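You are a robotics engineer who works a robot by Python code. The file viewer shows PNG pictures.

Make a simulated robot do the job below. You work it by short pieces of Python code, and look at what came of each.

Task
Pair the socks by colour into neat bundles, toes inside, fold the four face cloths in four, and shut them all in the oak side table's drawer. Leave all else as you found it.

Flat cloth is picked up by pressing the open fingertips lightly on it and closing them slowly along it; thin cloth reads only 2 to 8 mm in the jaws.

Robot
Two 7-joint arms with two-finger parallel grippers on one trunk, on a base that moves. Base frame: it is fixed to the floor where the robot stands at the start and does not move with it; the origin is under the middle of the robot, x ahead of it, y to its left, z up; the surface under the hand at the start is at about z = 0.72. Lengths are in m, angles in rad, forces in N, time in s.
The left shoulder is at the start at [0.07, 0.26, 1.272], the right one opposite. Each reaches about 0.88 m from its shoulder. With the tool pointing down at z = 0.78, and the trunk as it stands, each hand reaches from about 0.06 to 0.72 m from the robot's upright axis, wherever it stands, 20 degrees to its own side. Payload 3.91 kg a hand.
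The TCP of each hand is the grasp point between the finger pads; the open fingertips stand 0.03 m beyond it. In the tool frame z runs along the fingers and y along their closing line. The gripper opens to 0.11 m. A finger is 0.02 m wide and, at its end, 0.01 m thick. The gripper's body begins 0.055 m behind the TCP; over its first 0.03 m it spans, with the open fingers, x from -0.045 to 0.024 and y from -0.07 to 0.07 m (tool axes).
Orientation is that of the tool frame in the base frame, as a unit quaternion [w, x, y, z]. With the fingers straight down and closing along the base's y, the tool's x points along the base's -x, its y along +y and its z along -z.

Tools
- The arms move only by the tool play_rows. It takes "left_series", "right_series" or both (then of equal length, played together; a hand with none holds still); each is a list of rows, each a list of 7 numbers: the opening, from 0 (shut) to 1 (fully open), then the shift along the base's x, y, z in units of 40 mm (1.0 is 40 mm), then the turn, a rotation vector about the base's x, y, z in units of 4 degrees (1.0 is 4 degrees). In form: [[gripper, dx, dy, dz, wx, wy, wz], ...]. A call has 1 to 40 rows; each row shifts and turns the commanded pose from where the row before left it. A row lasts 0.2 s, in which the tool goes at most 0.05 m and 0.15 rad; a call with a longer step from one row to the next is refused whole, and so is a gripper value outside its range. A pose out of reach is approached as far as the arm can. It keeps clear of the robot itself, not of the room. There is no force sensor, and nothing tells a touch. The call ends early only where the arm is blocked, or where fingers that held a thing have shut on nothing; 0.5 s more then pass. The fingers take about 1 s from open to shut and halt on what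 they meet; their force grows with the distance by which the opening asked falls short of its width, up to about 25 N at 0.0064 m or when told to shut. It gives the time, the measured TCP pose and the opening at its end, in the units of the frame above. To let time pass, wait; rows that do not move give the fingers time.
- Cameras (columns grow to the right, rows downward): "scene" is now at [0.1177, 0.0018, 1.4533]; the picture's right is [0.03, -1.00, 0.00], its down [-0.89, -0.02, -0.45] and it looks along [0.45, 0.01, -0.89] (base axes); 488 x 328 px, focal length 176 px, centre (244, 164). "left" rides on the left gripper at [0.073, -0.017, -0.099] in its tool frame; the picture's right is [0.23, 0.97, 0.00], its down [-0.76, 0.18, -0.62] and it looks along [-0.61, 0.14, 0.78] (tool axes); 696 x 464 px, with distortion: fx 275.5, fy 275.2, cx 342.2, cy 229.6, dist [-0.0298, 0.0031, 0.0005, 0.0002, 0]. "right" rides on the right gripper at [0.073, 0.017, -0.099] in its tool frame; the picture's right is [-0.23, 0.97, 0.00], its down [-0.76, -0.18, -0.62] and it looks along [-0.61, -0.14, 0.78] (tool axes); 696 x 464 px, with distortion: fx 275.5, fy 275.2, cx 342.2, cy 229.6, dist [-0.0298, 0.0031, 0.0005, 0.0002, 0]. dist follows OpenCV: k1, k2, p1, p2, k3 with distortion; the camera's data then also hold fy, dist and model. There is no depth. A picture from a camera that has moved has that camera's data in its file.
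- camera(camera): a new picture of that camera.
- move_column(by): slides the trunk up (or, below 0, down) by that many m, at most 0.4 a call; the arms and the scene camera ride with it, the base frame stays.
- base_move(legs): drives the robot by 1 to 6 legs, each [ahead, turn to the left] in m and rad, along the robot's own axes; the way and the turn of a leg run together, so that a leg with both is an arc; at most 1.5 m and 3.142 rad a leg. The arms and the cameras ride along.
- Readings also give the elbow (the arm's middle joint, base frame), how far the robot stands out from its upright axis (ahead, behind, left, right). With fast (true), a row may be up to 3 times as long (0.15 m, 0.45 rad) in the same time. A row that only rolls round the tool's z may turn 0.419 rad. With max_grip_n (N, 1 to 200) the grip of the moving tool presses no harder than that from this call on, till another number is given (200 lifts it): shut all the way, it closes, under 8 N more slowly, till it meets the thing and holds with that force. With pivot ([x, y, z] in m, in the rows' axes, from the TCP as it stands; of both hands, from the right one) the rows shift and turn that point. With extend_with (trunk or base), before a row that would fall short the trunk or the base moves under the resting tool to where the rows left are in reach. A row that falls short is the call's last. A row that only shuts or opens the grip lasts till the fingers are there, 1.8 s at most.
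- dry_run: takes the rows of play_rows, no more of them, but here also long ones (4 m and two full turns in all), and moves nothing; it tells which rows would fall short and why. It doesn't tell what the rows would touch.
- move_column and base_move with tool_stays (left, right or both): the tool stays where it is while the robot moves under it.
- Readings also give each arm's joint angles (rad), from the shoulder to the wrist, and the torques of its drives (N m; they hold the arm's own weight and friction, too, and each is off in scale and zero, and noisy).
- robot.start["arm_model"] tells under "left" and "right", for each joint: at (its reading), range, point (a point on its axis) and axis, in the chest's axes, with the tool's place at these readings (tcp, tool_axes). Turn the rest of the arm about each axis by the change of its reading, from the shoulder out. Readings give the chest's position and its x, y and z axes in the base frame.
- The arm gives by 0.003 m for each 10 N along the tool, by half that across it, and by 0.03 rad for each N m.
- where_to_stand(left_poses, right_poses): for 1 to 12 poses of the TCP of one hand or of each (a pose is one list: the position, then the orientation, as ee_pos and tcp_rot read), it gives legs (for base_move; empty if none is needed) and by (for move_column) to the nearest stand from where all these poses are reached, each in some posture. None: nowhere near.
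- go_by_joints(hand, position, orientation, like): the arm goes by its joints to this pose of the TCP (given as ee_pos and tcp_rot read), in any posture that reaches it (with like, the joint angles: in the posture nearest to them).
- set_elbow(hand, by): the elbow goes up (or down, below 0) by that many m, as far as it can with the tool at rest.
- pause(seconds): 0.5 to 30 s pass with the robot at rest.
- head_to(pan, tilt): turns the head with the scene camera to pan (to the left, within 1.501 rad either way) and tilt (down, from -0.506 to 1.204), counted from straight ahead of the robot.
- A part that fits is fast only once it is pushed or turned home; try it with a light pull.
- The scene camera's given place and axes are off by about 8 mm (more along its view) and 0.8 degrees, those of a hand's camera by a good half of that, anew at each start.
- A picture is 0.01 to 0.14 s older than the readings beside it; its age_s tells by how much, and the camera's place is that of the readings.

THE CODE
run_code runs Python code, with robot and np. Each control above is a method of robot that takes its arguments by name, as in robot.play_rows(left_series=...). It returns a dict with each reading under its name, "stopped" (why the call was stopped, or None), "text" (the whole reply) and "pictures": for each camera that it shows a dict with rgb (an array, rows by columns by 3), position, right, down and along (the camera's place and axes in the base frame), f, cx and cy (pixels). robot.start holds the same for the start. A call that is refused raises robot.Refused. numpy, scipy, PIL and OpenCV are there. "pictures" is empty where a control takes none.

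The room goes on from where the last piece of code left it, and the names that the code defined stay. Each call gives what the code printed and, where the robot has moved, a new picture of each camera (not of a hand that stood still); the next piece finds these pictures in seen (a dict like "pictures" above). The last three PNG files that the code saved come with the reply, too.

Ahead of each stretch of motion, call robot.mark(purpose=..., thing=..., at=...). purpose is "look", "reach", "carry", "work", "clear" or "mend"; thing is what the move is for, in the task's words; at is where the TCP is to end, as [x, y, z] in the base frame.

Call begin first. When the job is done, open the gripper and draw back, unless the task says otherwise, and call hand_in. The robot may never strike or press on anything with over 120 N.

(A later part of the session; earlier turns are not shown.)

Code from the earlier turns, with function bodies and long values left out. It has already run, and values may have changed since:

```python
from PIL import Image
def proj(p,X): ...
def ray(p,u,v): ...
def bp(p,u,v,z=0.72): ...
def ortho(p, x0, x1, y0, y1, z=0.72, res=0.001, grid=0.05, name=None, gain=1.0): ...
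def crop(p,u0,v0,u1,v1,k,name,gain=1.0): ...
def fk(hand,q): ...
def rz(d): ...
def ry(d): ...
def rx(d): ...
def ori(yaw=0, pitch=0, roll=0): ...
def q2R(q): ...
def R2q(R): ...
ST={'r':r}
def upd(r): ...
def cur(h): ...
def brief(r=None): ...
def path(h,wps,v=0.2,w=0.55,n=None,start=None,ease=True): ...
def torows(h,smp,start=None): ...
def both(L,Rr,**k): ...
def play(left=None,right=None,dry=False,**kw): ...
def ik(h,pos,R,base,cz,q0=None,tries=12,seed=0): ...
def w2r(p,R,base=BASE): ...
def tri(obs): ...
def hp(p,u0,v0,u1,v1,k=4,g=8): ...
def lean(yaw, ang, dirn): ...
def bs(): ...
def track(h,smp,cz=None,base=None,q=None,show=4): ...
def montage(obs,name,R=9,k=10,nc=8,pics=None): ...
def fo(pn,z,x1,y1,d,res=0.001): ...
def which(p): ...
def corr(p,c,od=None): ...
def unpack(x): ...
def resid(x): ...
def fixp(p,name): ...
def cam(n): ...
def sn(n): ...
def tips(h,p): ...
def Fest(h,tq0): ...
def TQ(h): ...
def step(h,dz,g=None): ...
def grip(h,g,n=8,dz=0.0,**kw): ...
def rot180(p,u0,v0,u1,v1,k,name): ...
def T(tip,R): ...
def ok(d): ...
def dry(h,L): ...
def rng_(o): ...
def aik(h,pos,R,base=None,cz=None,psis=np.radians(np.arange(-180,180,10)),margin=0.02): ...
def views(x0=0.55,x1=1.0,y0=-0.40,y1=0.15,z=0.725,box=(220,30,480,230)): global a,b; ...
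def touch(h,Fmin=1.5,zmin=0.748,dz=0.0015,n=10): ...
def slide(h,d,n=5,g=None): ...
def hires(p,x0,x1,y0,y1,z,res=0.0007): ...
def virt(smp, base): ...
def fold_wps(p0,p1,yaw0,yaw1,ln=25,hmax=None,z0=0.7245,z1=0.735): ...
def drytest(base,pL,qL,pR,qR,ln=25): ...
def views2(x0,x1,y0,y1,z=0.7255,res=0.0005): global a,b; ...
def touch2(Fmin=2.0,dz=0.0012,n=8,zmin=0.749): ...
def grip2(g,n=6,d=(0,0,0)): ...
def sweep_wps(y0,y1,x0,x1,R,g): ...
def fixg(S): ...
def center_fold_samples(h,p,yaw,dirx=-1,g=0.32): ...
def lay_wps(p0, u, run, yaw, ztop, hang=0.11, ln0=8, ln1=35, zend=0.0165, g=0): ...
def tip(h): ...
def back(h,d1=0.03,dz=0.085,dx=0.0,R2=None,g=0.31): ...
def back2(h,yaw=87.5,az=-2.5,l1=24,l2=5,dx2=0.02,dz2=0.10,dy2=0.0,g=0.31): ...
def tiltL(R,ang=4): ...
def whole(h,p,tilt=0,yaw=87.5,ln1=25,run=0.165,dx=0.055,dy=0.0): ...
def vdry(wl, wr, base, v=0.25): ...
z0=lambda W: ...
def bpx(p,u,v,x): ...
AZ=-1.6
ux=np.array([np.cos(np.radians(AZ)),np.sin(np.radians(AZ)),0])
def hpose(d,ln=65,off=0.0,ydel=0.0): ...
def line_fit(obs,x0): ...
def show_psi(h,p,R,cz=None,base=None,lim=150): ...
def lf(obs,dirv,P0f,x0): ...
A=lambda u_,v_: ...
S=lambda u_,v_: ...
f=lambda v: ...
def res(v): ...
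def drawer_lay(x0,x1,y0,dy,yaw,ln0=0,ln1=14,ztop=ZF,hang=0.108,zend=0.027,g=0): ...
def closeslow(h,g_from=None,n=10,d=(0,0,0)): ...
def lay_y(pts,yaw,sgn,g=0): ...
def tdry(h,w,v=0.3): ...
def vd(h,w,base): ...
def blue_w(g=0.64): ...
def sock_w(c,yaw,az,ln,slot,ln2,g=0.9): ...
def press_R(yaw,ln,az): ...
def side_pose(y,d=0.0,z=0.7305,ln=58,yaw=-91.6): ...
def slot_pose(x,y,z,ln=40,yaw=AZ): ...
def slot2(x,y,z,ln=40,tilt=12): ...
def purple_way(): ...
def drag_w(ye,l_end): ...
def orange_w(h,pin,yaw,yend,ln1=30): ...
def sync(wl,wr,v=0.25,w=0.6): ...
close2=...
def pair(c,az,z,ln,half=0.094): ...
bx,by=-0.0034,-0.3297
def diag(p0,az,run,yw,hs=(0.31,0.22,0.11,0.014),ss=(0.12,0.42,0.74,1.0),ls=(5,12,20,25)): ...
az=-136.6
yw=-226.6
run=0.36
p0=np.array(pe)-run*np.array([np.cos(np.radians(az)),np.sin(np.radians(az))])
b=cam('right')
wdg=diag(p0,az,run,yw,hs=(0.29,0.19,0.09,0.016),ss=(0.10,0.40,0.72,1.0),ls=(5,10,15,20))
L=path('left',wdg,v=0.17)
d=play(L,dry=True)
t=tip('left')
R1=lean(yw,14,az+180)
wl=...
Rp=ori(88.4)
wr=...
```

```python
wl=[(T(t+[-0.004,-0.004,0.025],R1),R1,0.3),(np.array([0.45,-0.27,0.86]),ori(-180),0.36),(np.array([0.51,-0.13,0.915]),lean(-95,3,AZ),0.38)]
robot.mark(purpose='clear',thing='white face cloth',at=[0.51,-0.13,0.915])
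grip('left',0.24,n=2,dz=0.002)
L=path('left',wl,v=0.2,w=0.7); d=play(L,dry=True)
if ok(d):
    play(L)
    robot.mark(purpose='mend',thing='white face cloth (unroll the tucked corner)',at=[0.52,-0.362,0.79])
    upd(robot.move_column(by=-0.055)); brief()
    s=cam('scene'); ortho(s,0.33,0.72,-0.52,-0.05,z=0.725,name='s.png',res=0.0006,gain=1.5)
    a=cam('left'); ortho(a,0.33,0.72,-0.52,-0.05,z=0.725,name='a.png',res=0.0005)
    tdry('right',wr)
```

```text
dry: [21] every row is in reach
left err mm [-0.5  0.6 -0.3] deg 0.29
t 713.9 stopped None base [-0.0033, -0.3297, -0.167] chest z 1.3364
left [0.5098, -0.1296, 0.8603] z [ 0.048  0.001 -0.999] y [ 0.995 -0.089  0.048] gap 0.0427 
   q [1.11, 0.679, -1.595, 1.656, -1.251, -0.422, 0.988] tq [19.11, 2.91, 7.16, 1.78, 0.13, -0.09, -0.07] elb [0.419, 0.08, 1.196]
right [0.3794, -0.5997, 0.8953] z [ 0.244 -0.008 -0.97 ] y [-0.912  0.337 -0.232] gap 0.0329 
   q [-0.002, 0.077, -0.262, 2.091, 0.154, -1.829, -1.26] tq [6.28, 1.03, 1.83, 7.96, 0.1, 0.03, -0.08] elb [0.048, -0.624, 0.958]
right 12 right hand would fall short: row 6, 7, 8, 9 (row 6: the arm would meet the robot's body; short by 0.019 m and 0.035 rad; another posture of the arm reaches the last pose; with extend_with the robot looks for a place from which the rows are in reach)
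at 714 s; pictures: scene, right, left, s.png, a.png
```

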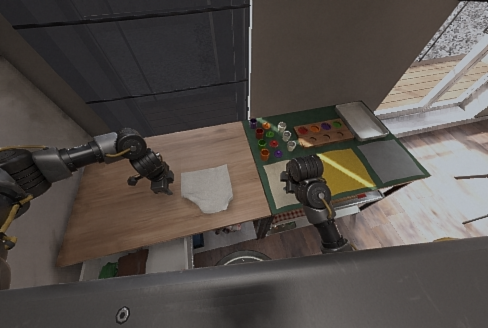

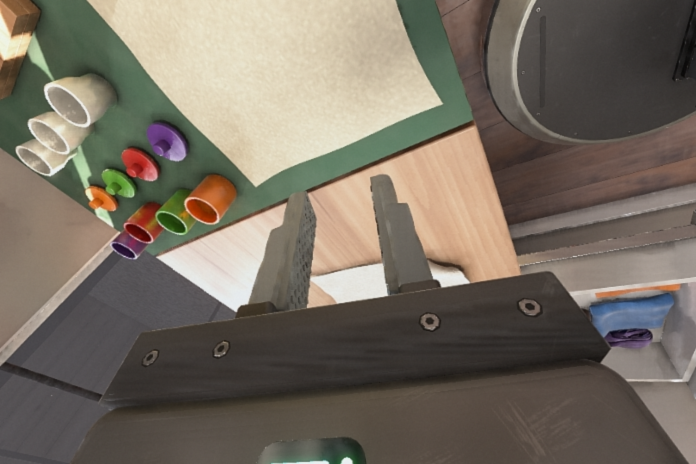

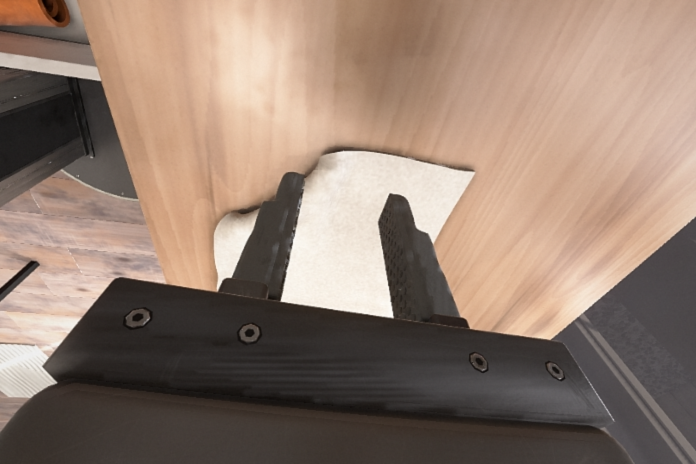

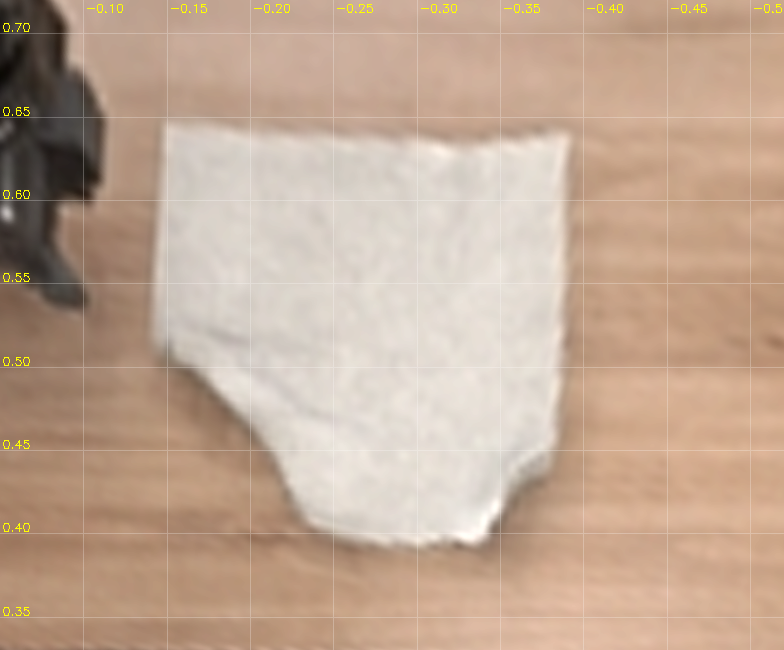

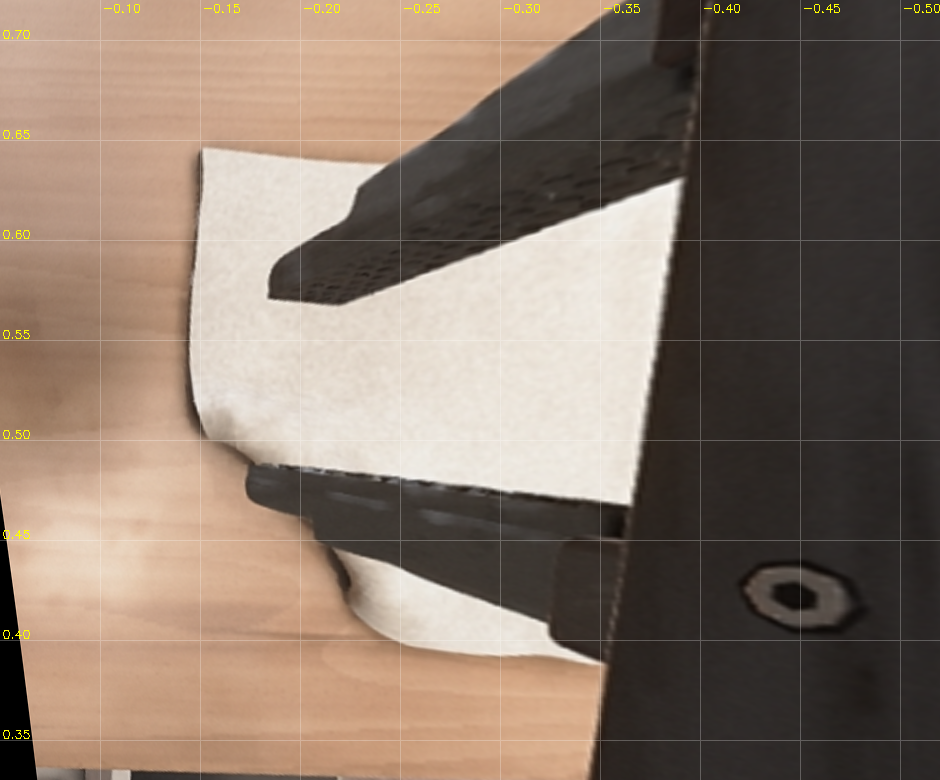

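```python
def wr_(pt,y=-0.362):
    Rq=lean(88.4,pt,90+AZ)
    return [(np.array([0.50,-0.43,0.85]),lean(85,8,AZ+40),0.38),(T([0.518,y,0.76],Rq),Rq,0.38),(T([0.518,y,0.7245],Rq),Rq,0.38),(T([0.53,-0.46,0.73],Rq),Rq,0.38)]
for pt in (4,7,10): print(pt,end=' '); tdry('right',wr_(pt))
for hd in (-5,-2): vd('right',wr_(0),(bx,by,hd,1.3364))
```

```text
4 right 13 right hand would fall short: row 6, 7, 8, 9, 10 (row 6: the arm would meet the robot's body; short by 0.033 m and 0.052 rad; another posture of the arm reaches the last pose; with extend_with the robot looks for a place from which the rows are in reach)
7 right 13 right hand would fall short: row 6, 7, 8, 9, 10 (row 6: the arm would meet the robot's body; short by 0.012 m and 0.017 rad; another posture of the arm reaches the last pose; with extend_with the robot looks for a place from which the rows are in reach)
10 right 12 right hand would fall short: row 6, 7, 8, 9 (row 6: the arm would meet the robot's body; short by 0.039 m and 0.052 rad; another posture of the arm reaches the last pose; with extend_with the robot looks for a place from which the rows are in reach)
(-5, 1.3364) right 12 right hand would fall short: row 6, 7, 8, 9 (row 6: the arm would meet the robot's body; short by 0.04 m and 0.052 rad; another posture of the arm reaches the last pose; with extend_with the robot looks for a place from which the rows are in reach)
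(-2, 1.3364) right 11 right hand would fall short: row 6, 7, 8 (row 6: the arm would meet the robot's body; short by 0.049 m and 0.07 rad; another posture of the arm reaches the last pose; with extend_with the robot looks for a place from which the rows are in reach)
at 714 s; pictures: scene
```

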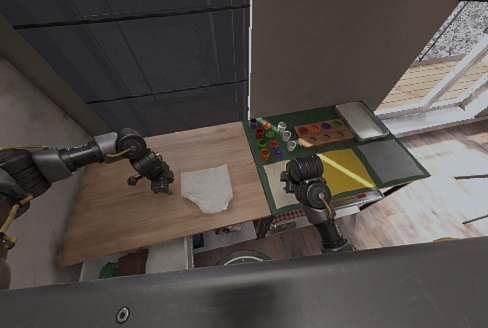

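```python
for pt in (0,6):
    Rq=lean(88.4,pt,90+AZ)
    for via in ([0.52,-0.47,0.80],[0.55,-0.45,0.82],[0.47,-0.46,0.79]):
        w=[(np.array(via),Rq,0.38),(T([0.518,-0.365,0.745],Rq),Rq,0.38),(T([0.518,-0.365,0.7245],Rq),Rq,0.38)]
        print(pt,via,end=' '); tdry('right',w,v=0.15)
show_psi('right',*cur('right'),lim=180)
Rq=lean(88.4,6,90+AZ); show_psi('right',T([0.518,-0.365,0.7245],Rq),Rq,lim=180)
```

```text
0 [0.52, -0.47, 0.8] right 14 right hand would fall short: row 13, 14 (row 13: the arm would meet the robot's body; short by 0.007 m and 0.0 rad; the last pose is in reach with the trunk moved by -0.1 m; with extend_with the robot looks for a place from which the rows are in reach)
0 [0.55, -0.45, 0.82] right 15 right hand would fall short: row 14, 15 (row 14: the arm would meet the robot's body; short by 0.007 m and 0.0 rad; the last pose is in reach with the trunk moved by -0.1 m; with extend_with the robot looks for a place from which the rows are in reach)
0 [0.47, -0.46, 0.79] right 13 right hand would fall short: row 12, 13 (row 12: the arm would meet the robot's body; short by 0.012 m and 0.0 rad; the last pose is in reach with the trunk moved by -0.1 m; with extend_with the robot looks for a place from which the rows are in reach)
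6 [0.52, -0.47, 0.8] right 14 every row is in reach
6 [0.55, -0.45, 0.82] right 15 every row is in reach
6 [0.47, -0.46, 0.79] right 13 right hand would fall short: row 7, 8, 9, 10, 11, 12, 13 (row 7: the arm would meet the robot's body; short by 0.015 m and 0.035 rad; another posture of the arm reaches the last pose; with extend_with the robot looks for a place from which the rows are in reach)
[ 0.379 -0.6    0.895] [(-20, -0.56, -1.84, -1.1, [0.06, -0.52, 0.97]), (0, -0.03, -1.83, -1.2, [0.05, -0.6, 0.96]), (20, 0.51, -1.84, -1.4, [0.06, -0.67, 0.97]), (40, 1.03, -1.88, -1.5, [0.1, -0.73, 0.99]), (100, -1.21, -0.69, 1.6, [0.3, -0.83, 1.22]), (120, -0.91, -0.63, 1.7, [0.34, -0.8, 1.29])]
[ 0.518 -0.368  0.754] [(0, -0.33, -1.26, -0.9, [0.26, -0.51, 1.05]), (20, -0.75, -1.01, -0.3, [0.3, -0.53, 1.09])]
at 714 s; pictures: scene
```

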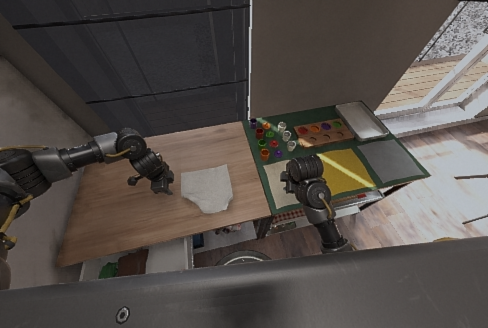

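```python
Rq=lean(88.4,6,90+AZ)
w=[(np.array([0.525,-0.465,0.815]),Rq,0.38),(T([0.518,-0.364,0.745],Rq),Rq,0.38)]
L=path('right',w,v=0.15); d=play(right=L,dry=True)
if ok(d):
    robot.mark(purpose='mend',thing='white face cloth (unroll the tucked corner)',at=[0.518,-0.366,0.755])
    play(right=L); brief()
    b=cam('right'); ortho(b,0.35,0.68,-0.45,-0.12,z=0.725,name='b.png',res=0.0004)
    tdry('right',[(T([0.518,-0.364,0.722],Rq),Rq,0.38)],v=0.1)
```

```text
dry: [13] right hand would fall short: row 7, 8, 9, 10, 11, 12, 13 (row 7: the arm would meet the robot's body; short by 0.024 m and 0.052 rad; another posture of the arm reaches the last pose; with extend_with the robot looks for a place from which the rows are in reach)
at 714 s; pictures: scene
```

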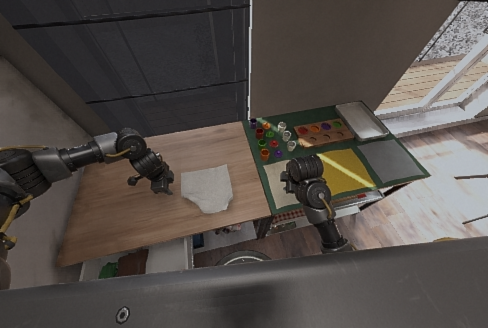

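```python
for via in ([0.55,-0.45,0.82],[0.52,-0.47,0.80],[0.55,-0.47,0.81]):
    w=[(np.array(via),Rq,0.38),(T([0.518,-0.365,0.745],Rq),Rq,0.38)]
    L=path('right',w,v=0.15,w=0.7); Lx=L+[(T([0.518,-0.365,z],Rq),Rq,0.38) for z in (0.733,0.722)]
    d=play(right=Lx,dry=True)
    if ok(d): break
if ok(d):
    robot.mark(purpose='mend',thing='white face cloth (unroll the tucked corner)',at=[0.518,-0.366,0.755])
    play(right=L); brief()
    b=cam('right'); ortho(b,0.35,0.68,-0.45,-0.12,z=0.725,name='b.png',res=0.0004)
    tdry('right',[(T([0.518,-0.365,0.722],Rq),Rq,0.38)],v=0.1)
```

```text
dry: [16] every row is in reach
right err mm [-0.1  0.1 -0.8] deg 0.34
t 718.8 stopped None base [-0.0033, -0.3297, -0.167] chest z 1.3362
left [0.5094, -0.1297, 0.86] z [ 0.048  0.001 -0.999] y [ 0.995 -0.089  0.048] gap 0.0427 
   q [1.11, 0.679, -1.595, 1.658, -1.253, -0.422, 0.99] tq [19.26, 3.74, 7.25, 1.9, 0.07, -0.08, -0.03] elb [0.418, 0.08, 1.196]
right [0.5178, -0.368, 0.774] z [-0.003  0.106 -0.994] y [-1.     0.028  0.006] gap 0.0421 
   q [0.653, -0.251, -0.518, 0.661, -0.724, -1.22, -0.445] tq [16.56, -6.69, 2.58, 8.4, -0.14, -0.26, -0.03] elb [0.279, -0.53, 1.064]
right 2 every row is in reach
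at 719 s; pictures: scene, right, b.png
```

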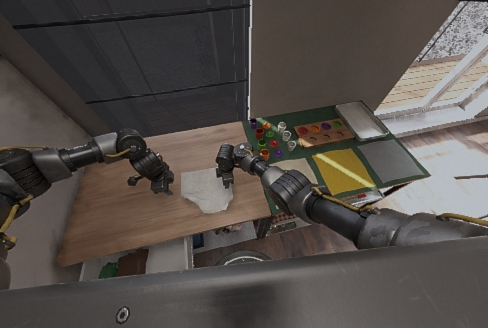

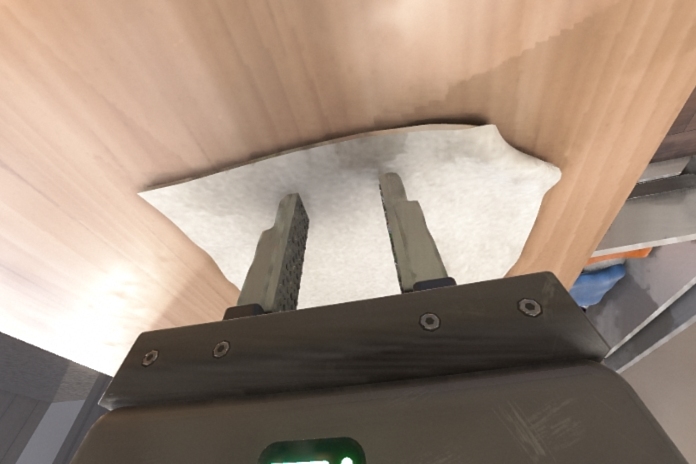

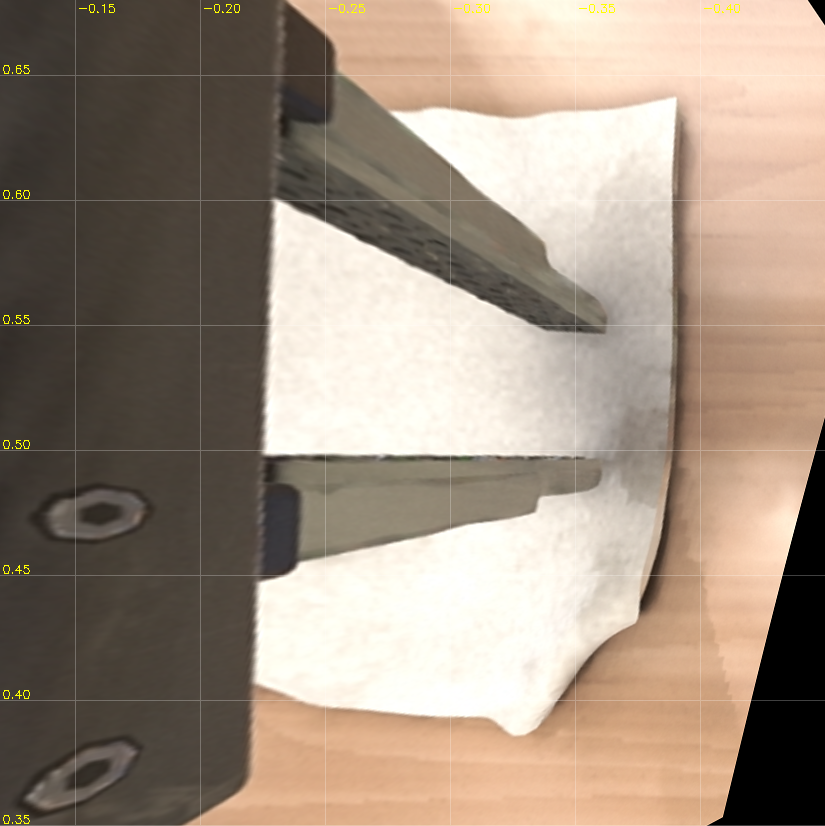

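```python
play(right=path('right',[(T([0.518,-0.364,0.7285],Rq),Rq,0.38)],v=0.06))
tq0=touch('right',Fmin=2.0,zmin=0.750,dz=0.002,n=4); print(tip('right'))
```

```text
right err mm [ 0.5 -0.4 -0.1] deg 0.13
touch [(np.float64(0.7562), 0.3), (np.float64(0.7551), 3.3)]
[ 0.51827296 -0.36431105  0.72525995]
at 721 s; pictures: scene, right
```

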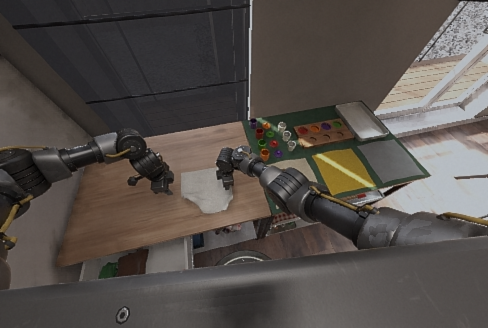

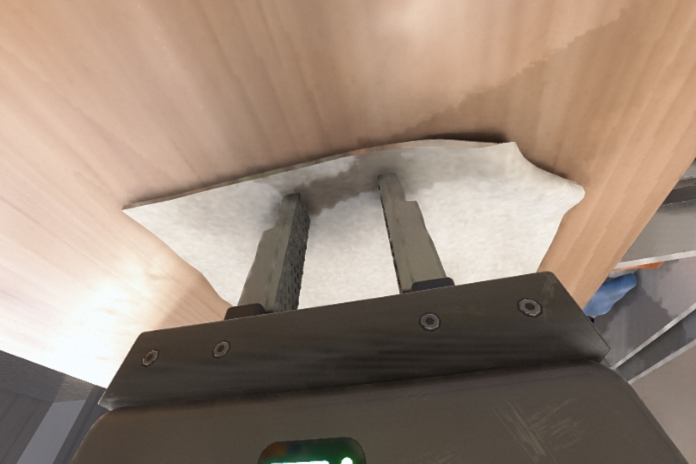

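```python
closeslow('right',n=7); print(ST['r']['right_finger_gap'])
if ST['r']['right_finger_gap']>0.002:
    R0q=lean(88.4,2,90+AZ)
    w=[(T([0.521,-0.375,0.731],Rq),Rq,0),(T([0.548,-0.462,0.732],R0q),R0q,0)]
    L=path('right',w,v=0.08); d=play(right=L,dry=True)
    if ok(d):
        robot.mark(purpose='mend',thing='white face cloth (unroll the tucked corner)',at=[0.548,-0.463,0.762])
        play(right=L); brief()
        s=cam('scene'); ortho(s,0.36,0.72,-0.55,-0.12,z=0.725,name='s.png',res=0.0006,gain=1.5)
        a=cam('left'); ortho(a,0.36,0.72,-0.55,-0.12,z=0.725,name='a.png',res=0.0005)
```

```text
0.0
at 729 s; pictures: scene, right
```

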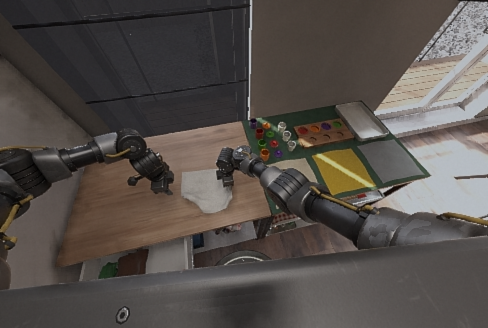

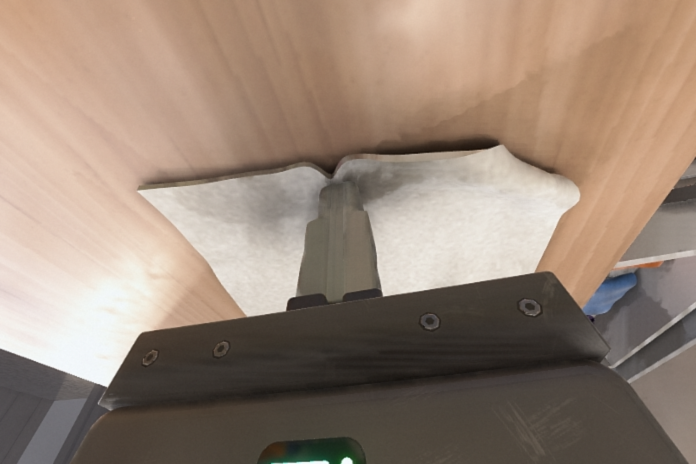

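```python
print(Fest('right',tq0),tip('right'))
robot.mark(purpose='mend',thing='white face cloth (unroll the tucked corner)',at=[0.548,-0.463,0.755])
slide('right',(0.012,-0.038,0),n=4); print(Fest('right',tq0),tip('right'))
s=cam('scene'); ortho(s,0.36,0.72,-0.55,-0.12,z=0.725,name='s.png',res=0.0006,gain=1.5)
```

```text
2.7274114846548616 [ 0.5180196  -0.36418331  0.72557376]
2.9210172872357107 [ 0.53003397 -0.40219531  0.72548287]
at 730 s; pictures: scene, right, s.png
```

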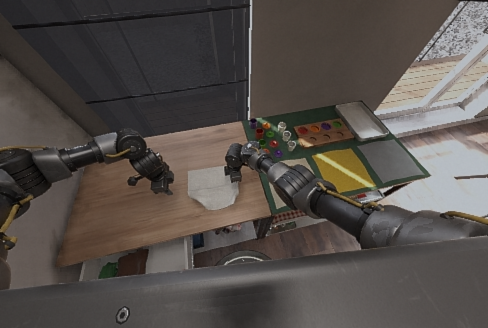

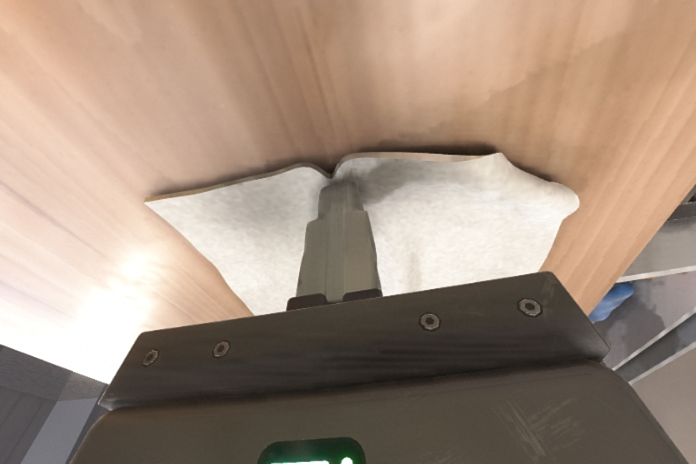

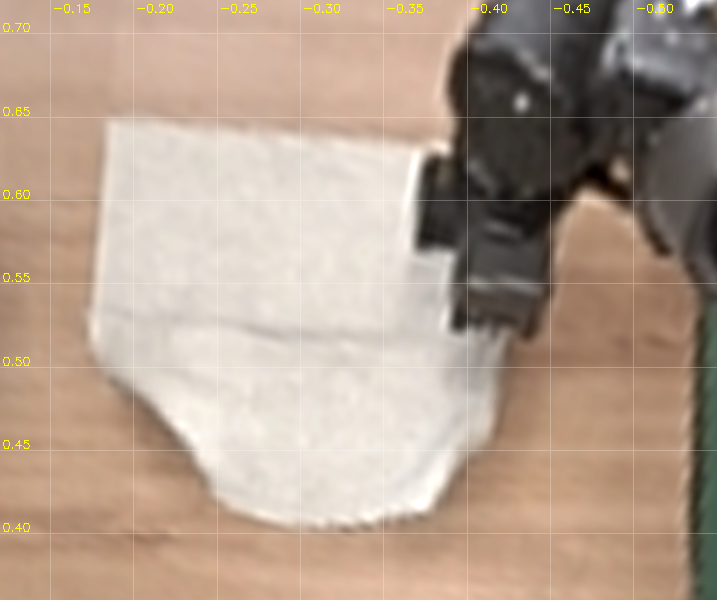

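```python
slide('right',(0.018,-0.062,0),n=6); print(Fest('right',tq0),tip('right'))
s=cam('scene'); ortho(s,0.36,0.72,-0.55,-0.12,z=0.725,name='s.png',res=0.0006,gain=1.5)
a=cam('left'); ortho(a,0.36,0.72,-0.55,-0.12,z=0.725,name='a.png',res=0.0005)
```

```text
0.8441916934699719 [ 0.54823488 -0.46498197  0.7255734 ]
at 732 s; pictures: scene, right, s.png, a.png
```

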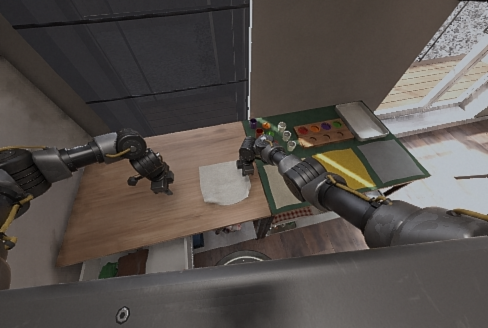

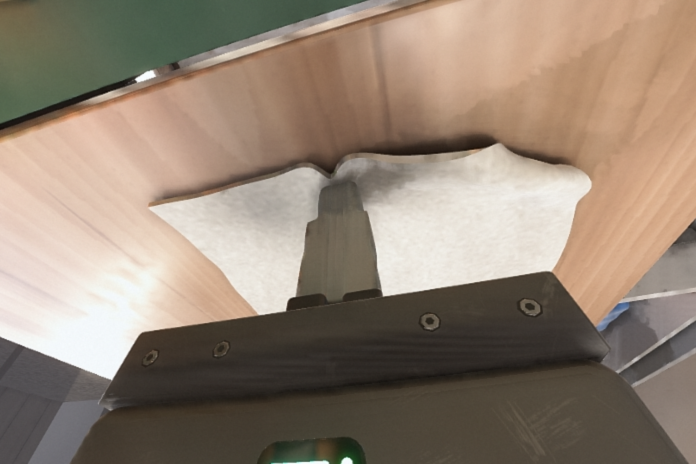

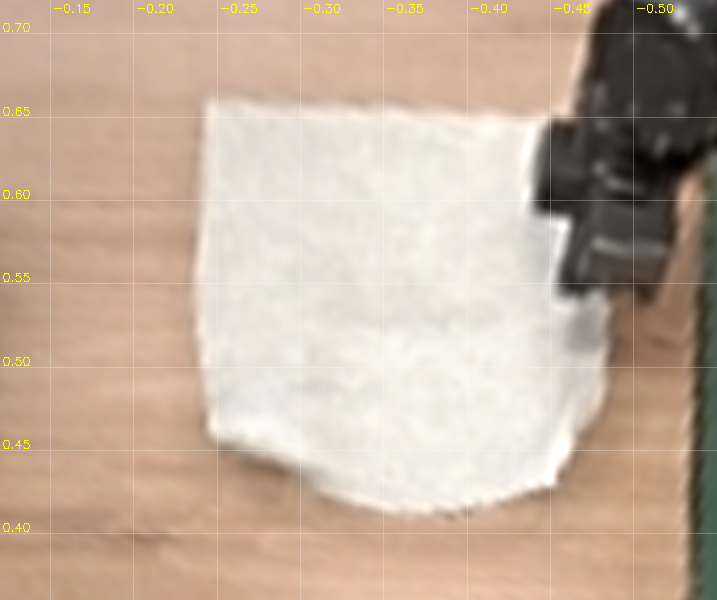

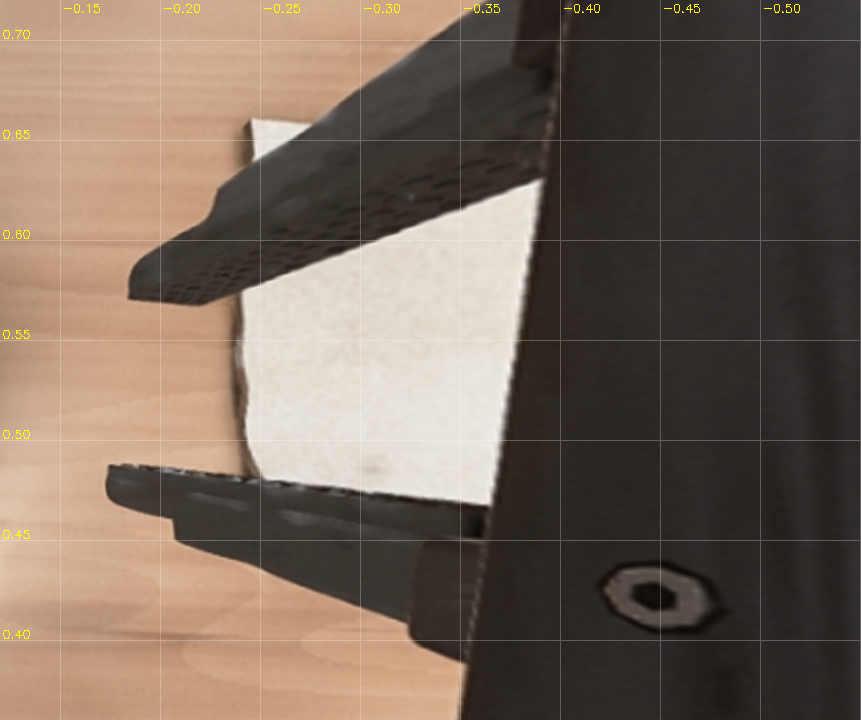

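```python
Rr0=ori(88.4); Rl0=ori(-91.6)
wl=[(np.array([0.535,-0.24,0.81]),Rl0,0.44),(np.array([0.541,-0.27,0.772]),Rl0,0.44)]
wr=[(T([0.548,-0.465,0.733],Rq),Rq,0.1),(np.array([0.545,-0.46,0.772]),Rr0,0.44)]
L,Rr=both(wl,wr,v=0.13); d=play(L,Rr,dry=True)
if ok(d):
    robot.mark(purpose='reach',thing='white face cloth (first fold)',at=[0.541,-0.27,0.755])
    play(L,Rr); brief(); views2(0.37,0.70,-0.53,-0.19,res=0.0005)
```

```text
dry: [8, 8] every row is in reach
left err mm [-0.1  0.1 -0.6] deg 0.25
right err mm [ 0.5  0.1 -1.1] deg 0.39
t 733.8 stopped None base [-0.0033, -0.3297, -0.167] chest z 1.3362
left [0.5409, -0.2699, 0.7714] z [ 0.003 -0.003 -1.   ] y [ 1.    -0.03   0.003] gap 0.0467 
   q [1.028, 0.216, -1.632, 1.004, -1.115, -0.346, 0.855] tq [21.94, -0.3, 5.65, 1.89, 0.07, -0.05, -0.04] elb [0.432, -0.087, 1.14]
right [0.5455, -0.4599, 0.7709] z [-0.003  0.006 -1.   ] y [-1.     0.025  0.003] gap 0.0486 
   q [0.73, -0.147, -0.522, 0.595, -0.757, -1.211, -0.496] tq [18.37, -3.71, 2.71, 7.63, 0.0, -0.29, -0.07] elb [0.299, -0.572, 1.077]
at 734 s; pictures: scene, right, left, a.png, b.png
```

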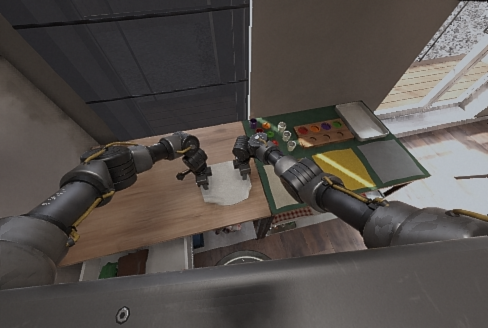

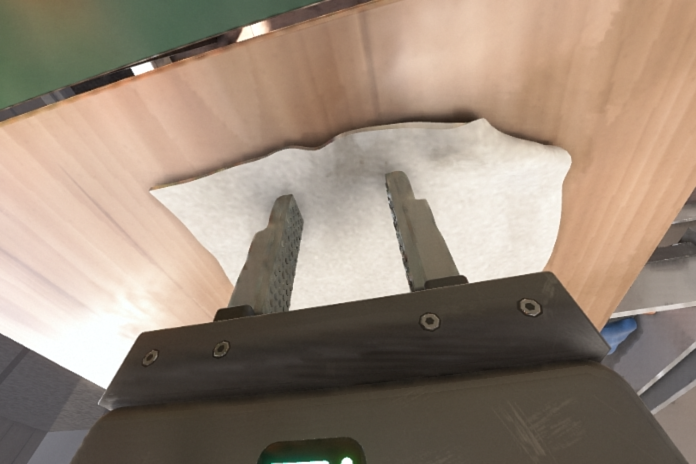

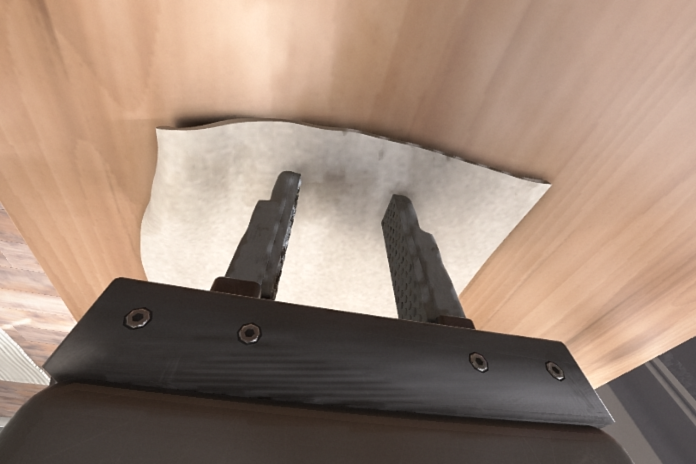

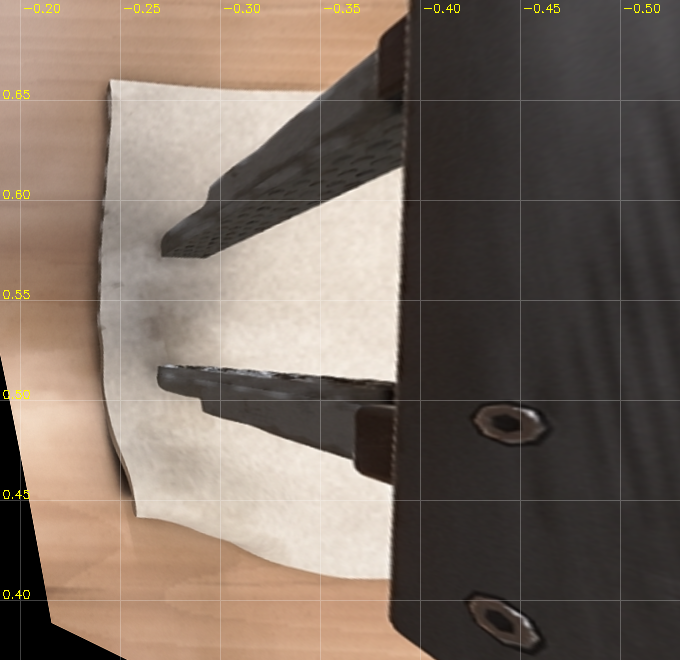

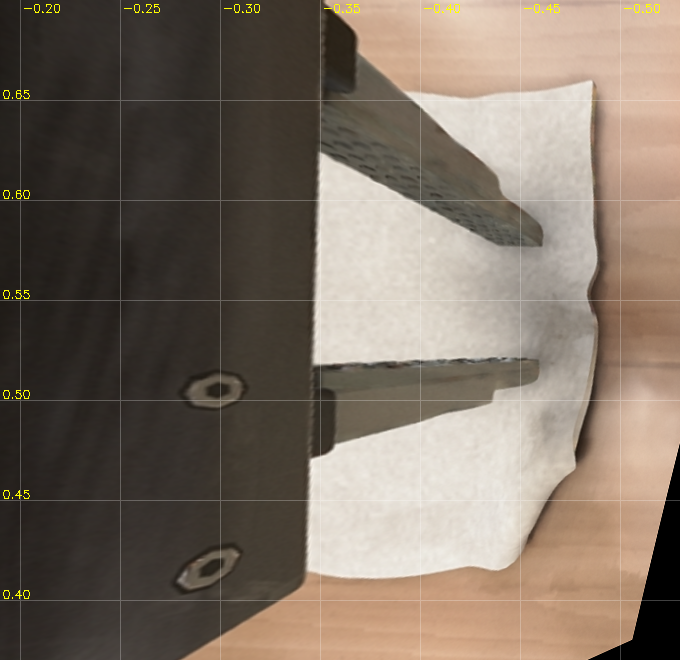

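```python
L,Rr=both([(np.array([0.5385,-0.270,0.758]),Rl0,0.44)],[(np.array([0.538,-0.459,0.758]),Rr0,0.44)],v=0.06); play(L,Rr)
tqL,tqR=TQ('left'),TQ('right')
upd(robot.play_rows(left_series=[[0.44,0,0,-0.0055/0.04/2,0,0,0]]*2,right_series=[[0.44,0,0,-0.0055/0.04/2,0,0,0]]*2))
print(cur('left')[0],Fest('left',tqL),cur('right')[0],Fest('right',tqR))
```

```text
left err mm [ 0.2 -0.2  0.2] deg 0.25
right err mm [-0.3  0.4 -0.4] deg 0.39
[ 0.5388 -0.2698  0.7544] 3.881093073569227 [ 0.5379 -0.4585  0.7543] 2.7914989551625733
at 735 s; pictures: scene, right, left
```

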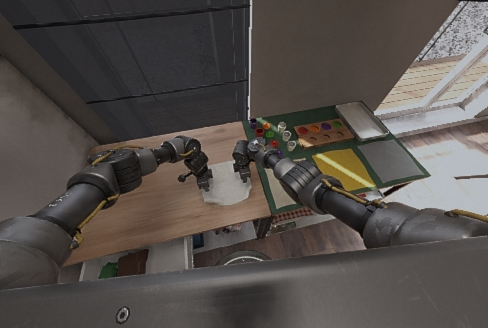

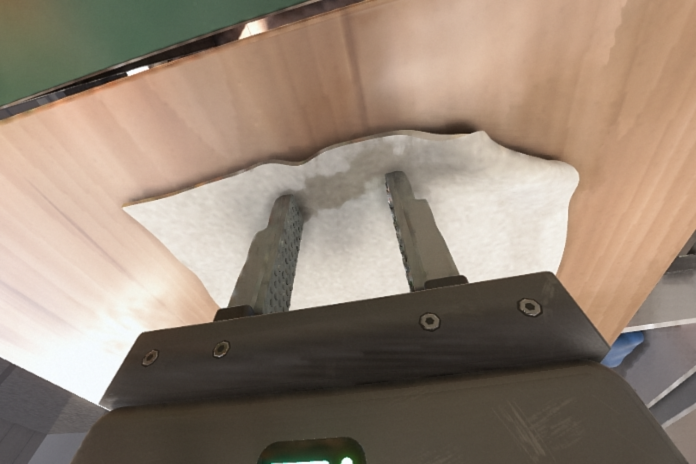

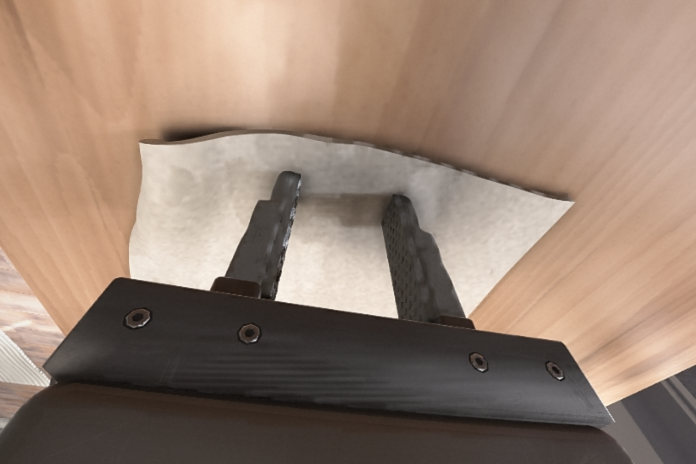

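```python
robot.mark(purpose='work',thing='white face cloth (first fold)',at=[0.5385,-0.27,0.7545])
close2(n=9); brief()
```

```text
t 738.9 stopped None base [-0.0033, -0.3297, -0.167] chest z 1.3362
left [0.5382, -0.2701, 0.7543] z [-0.    -0.003 -1.   ] y [ 1.    -0.021  0.   ] gap 0.0043 
   q [1.002, 0.192, -1.642, 0.934, -1.077, -0.333, 0.819] tq [20.48, -1.05, 5.1, 1.26, 0.2, 0.0, -0.02] elb [0.426, -0.096, 1.131]
right [0.538, -0.4582, 0.7544] z [ 0.001 -0.004 -1.   ] y [-1.     0.023 -0.001] gap 0.0051 
   q [0.719, -0.15, -0.569, 0.562, -0.702, -1.164, -0.518] tq [17.02, -3.63, 2.61, 6.67, 0.16, -0.26, -0.04] elb [0.295, -0.569, 1.074]
at 739 s; pictures: scene, right, left
```

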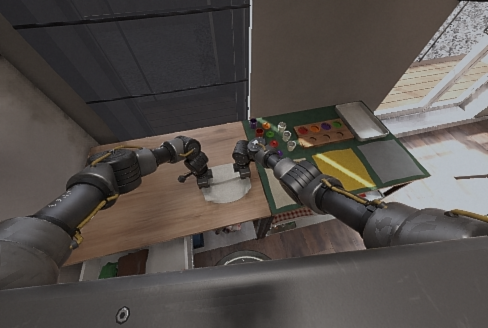

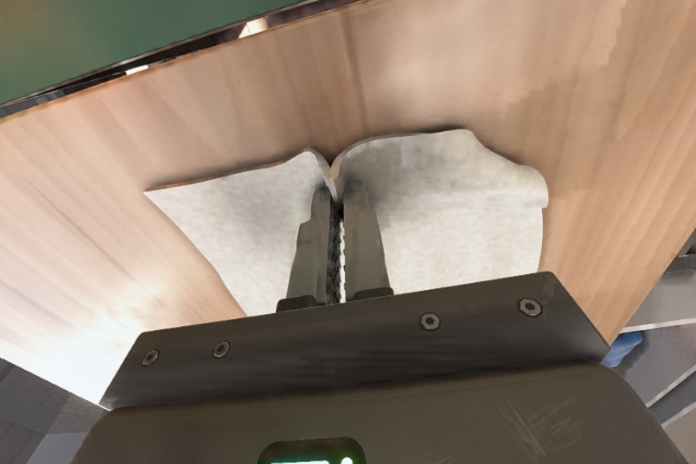

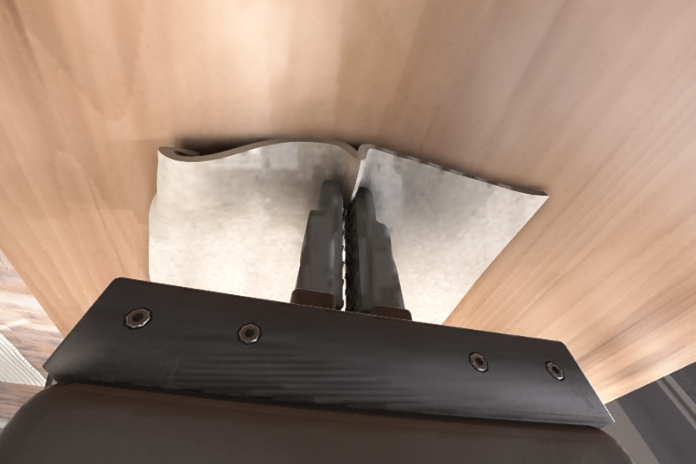

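```python
tl,tr=tip('left'),tip('right')
def upw(t,yaw_,ln):
    R=lean(yaw_,ln,AZ); R1=lean(yaw_,ln*0.4,AZ)
    return [(T(t+[0.003,0,0.06],R1),R1,0),(T([t[0]+0.01,t[1],0.862],R),R,0)]
for ln in (8,12):
    ul,ur=upw(tl,-91.6,ln),upw(tr,88.4,ln)
    ll=lay_wps(tl+[0.01,0,0],-ux[:2],0.165,-91.6,0.7205,ln0=ln,ln1=28); lr=lay_wps(tr+[0.01,0,0],-ux[:2],0.165,88.4,0.7205,ln0=ln,ln1=28)
    L,Rr=both(ul+ll,ur+lr,v=0.12); d=play(L,Rr,dry=True)
    if ok(d): break
if ok(d):
    robot.mark(purpose='work',thing='white face cloth (first fold)',at=[float(x) for x in ul[-1][0]])
    L,Rr=both(ul,ur,v=0.09); play(L,Rr); brief()
    s=cam('scene'); crop(s,180,130,280,210,9,'s.png',gain=1.5)
```

```text
dry: [18, 18] every row is in reach
left err mm [ 1.3  0.8 -1.6] deg 0.12
right err mm [-0.3 -0.7 -1.5] deg 0.47
t 741.2 stopped None base [-0.0033, -0.3297, -0.167] chest z 1.336
left [0.5453, -0.2693, 0.8901] z [ 0.138 -0.002 -0.99 ] y [ 0.99  -0.028  0.138] gap 0.0043 
   q [1.258, 0.335, -1.703, 1.492, -1.269, -0.408, 1.262] tq [22.37, -0.29, 7.51, 0.85, 0.07, -0.12, -0.08] elb [0.466, -0.048, 1.219]
right [0.5436, -0.4589, 0.8902] z [ 0.133 -0.008 -0.991] y [-0.991  0.031 -0.133] gap 0.0049 
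   q [0.595, -0.25, -0.086, 1.136, -1.276, -1.749, -0.239] tq [16.49, -5.11, 0.05, 8.4, 0.17, -0.33, -0.02] elb [0.266, -0.541, 1.05]
at 741 s; pictures: scene, right, left, s.png
```

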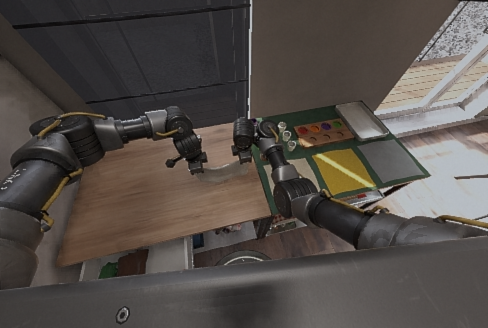

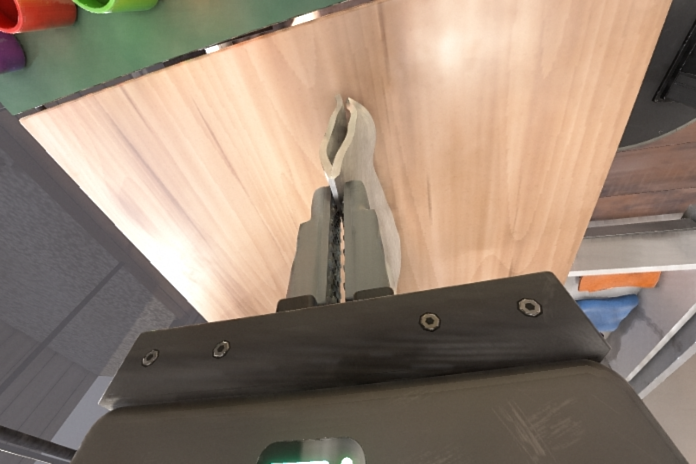

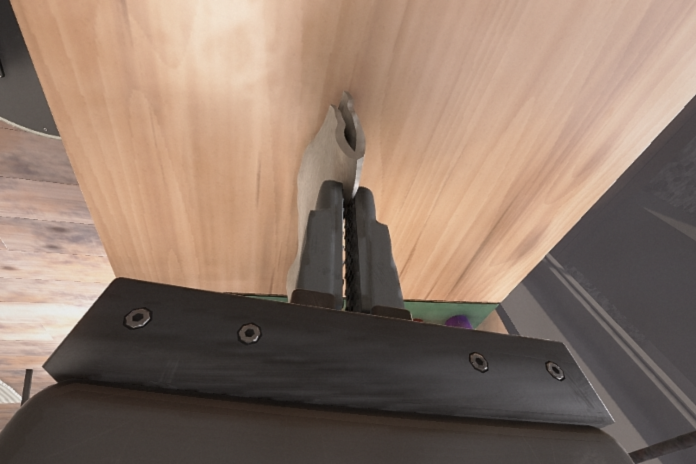

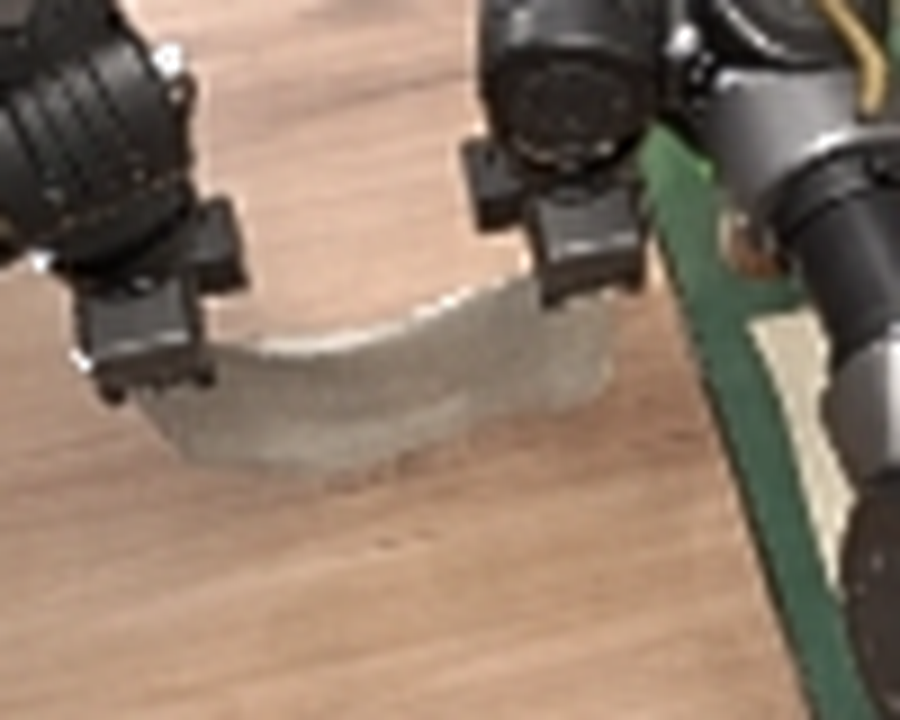

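```python
a=cam('left'); b=cam('right'); crop(a,270,70,420,230,6,'a.png',gain=1.2); crop(b,280,70,430,230,6,'b.png',gain=1.1)
for nm,p,uvs in (('L',a,[(345,92),(331,106)]),('R',b,[(339,97),(349,97)])):
    for uv in uvs: print(nm,uv,[bp(p,*uv,z=z).round(3) for z in (0.745,0.77)])
ortho(s,0.45,0.66,-0.53,-0.19,z=0.75,name='s.png',res=0.0005,gain=1.5)
```

```text
L (345, 92) [array([ 0.562, -0.242,  0.745]), array([ 0.557, -0.237,  0.77 ])]
L (331, 106) [array([ 0.552, -0.255,  0.745]), array([ 0.549, -0.248,  0.77 ])]
R (339, 97) [array([ 0.559, -0.484,  0.745]), array([ 0.554, -0.49 ,  0.77 ])]
R (349, 97) [array([ 0.551, -0.482,  0.745]), array([ 0.547, -0.488,  0.77 ])]
at 743 s; pictures: a.png, b.png, s.png
```

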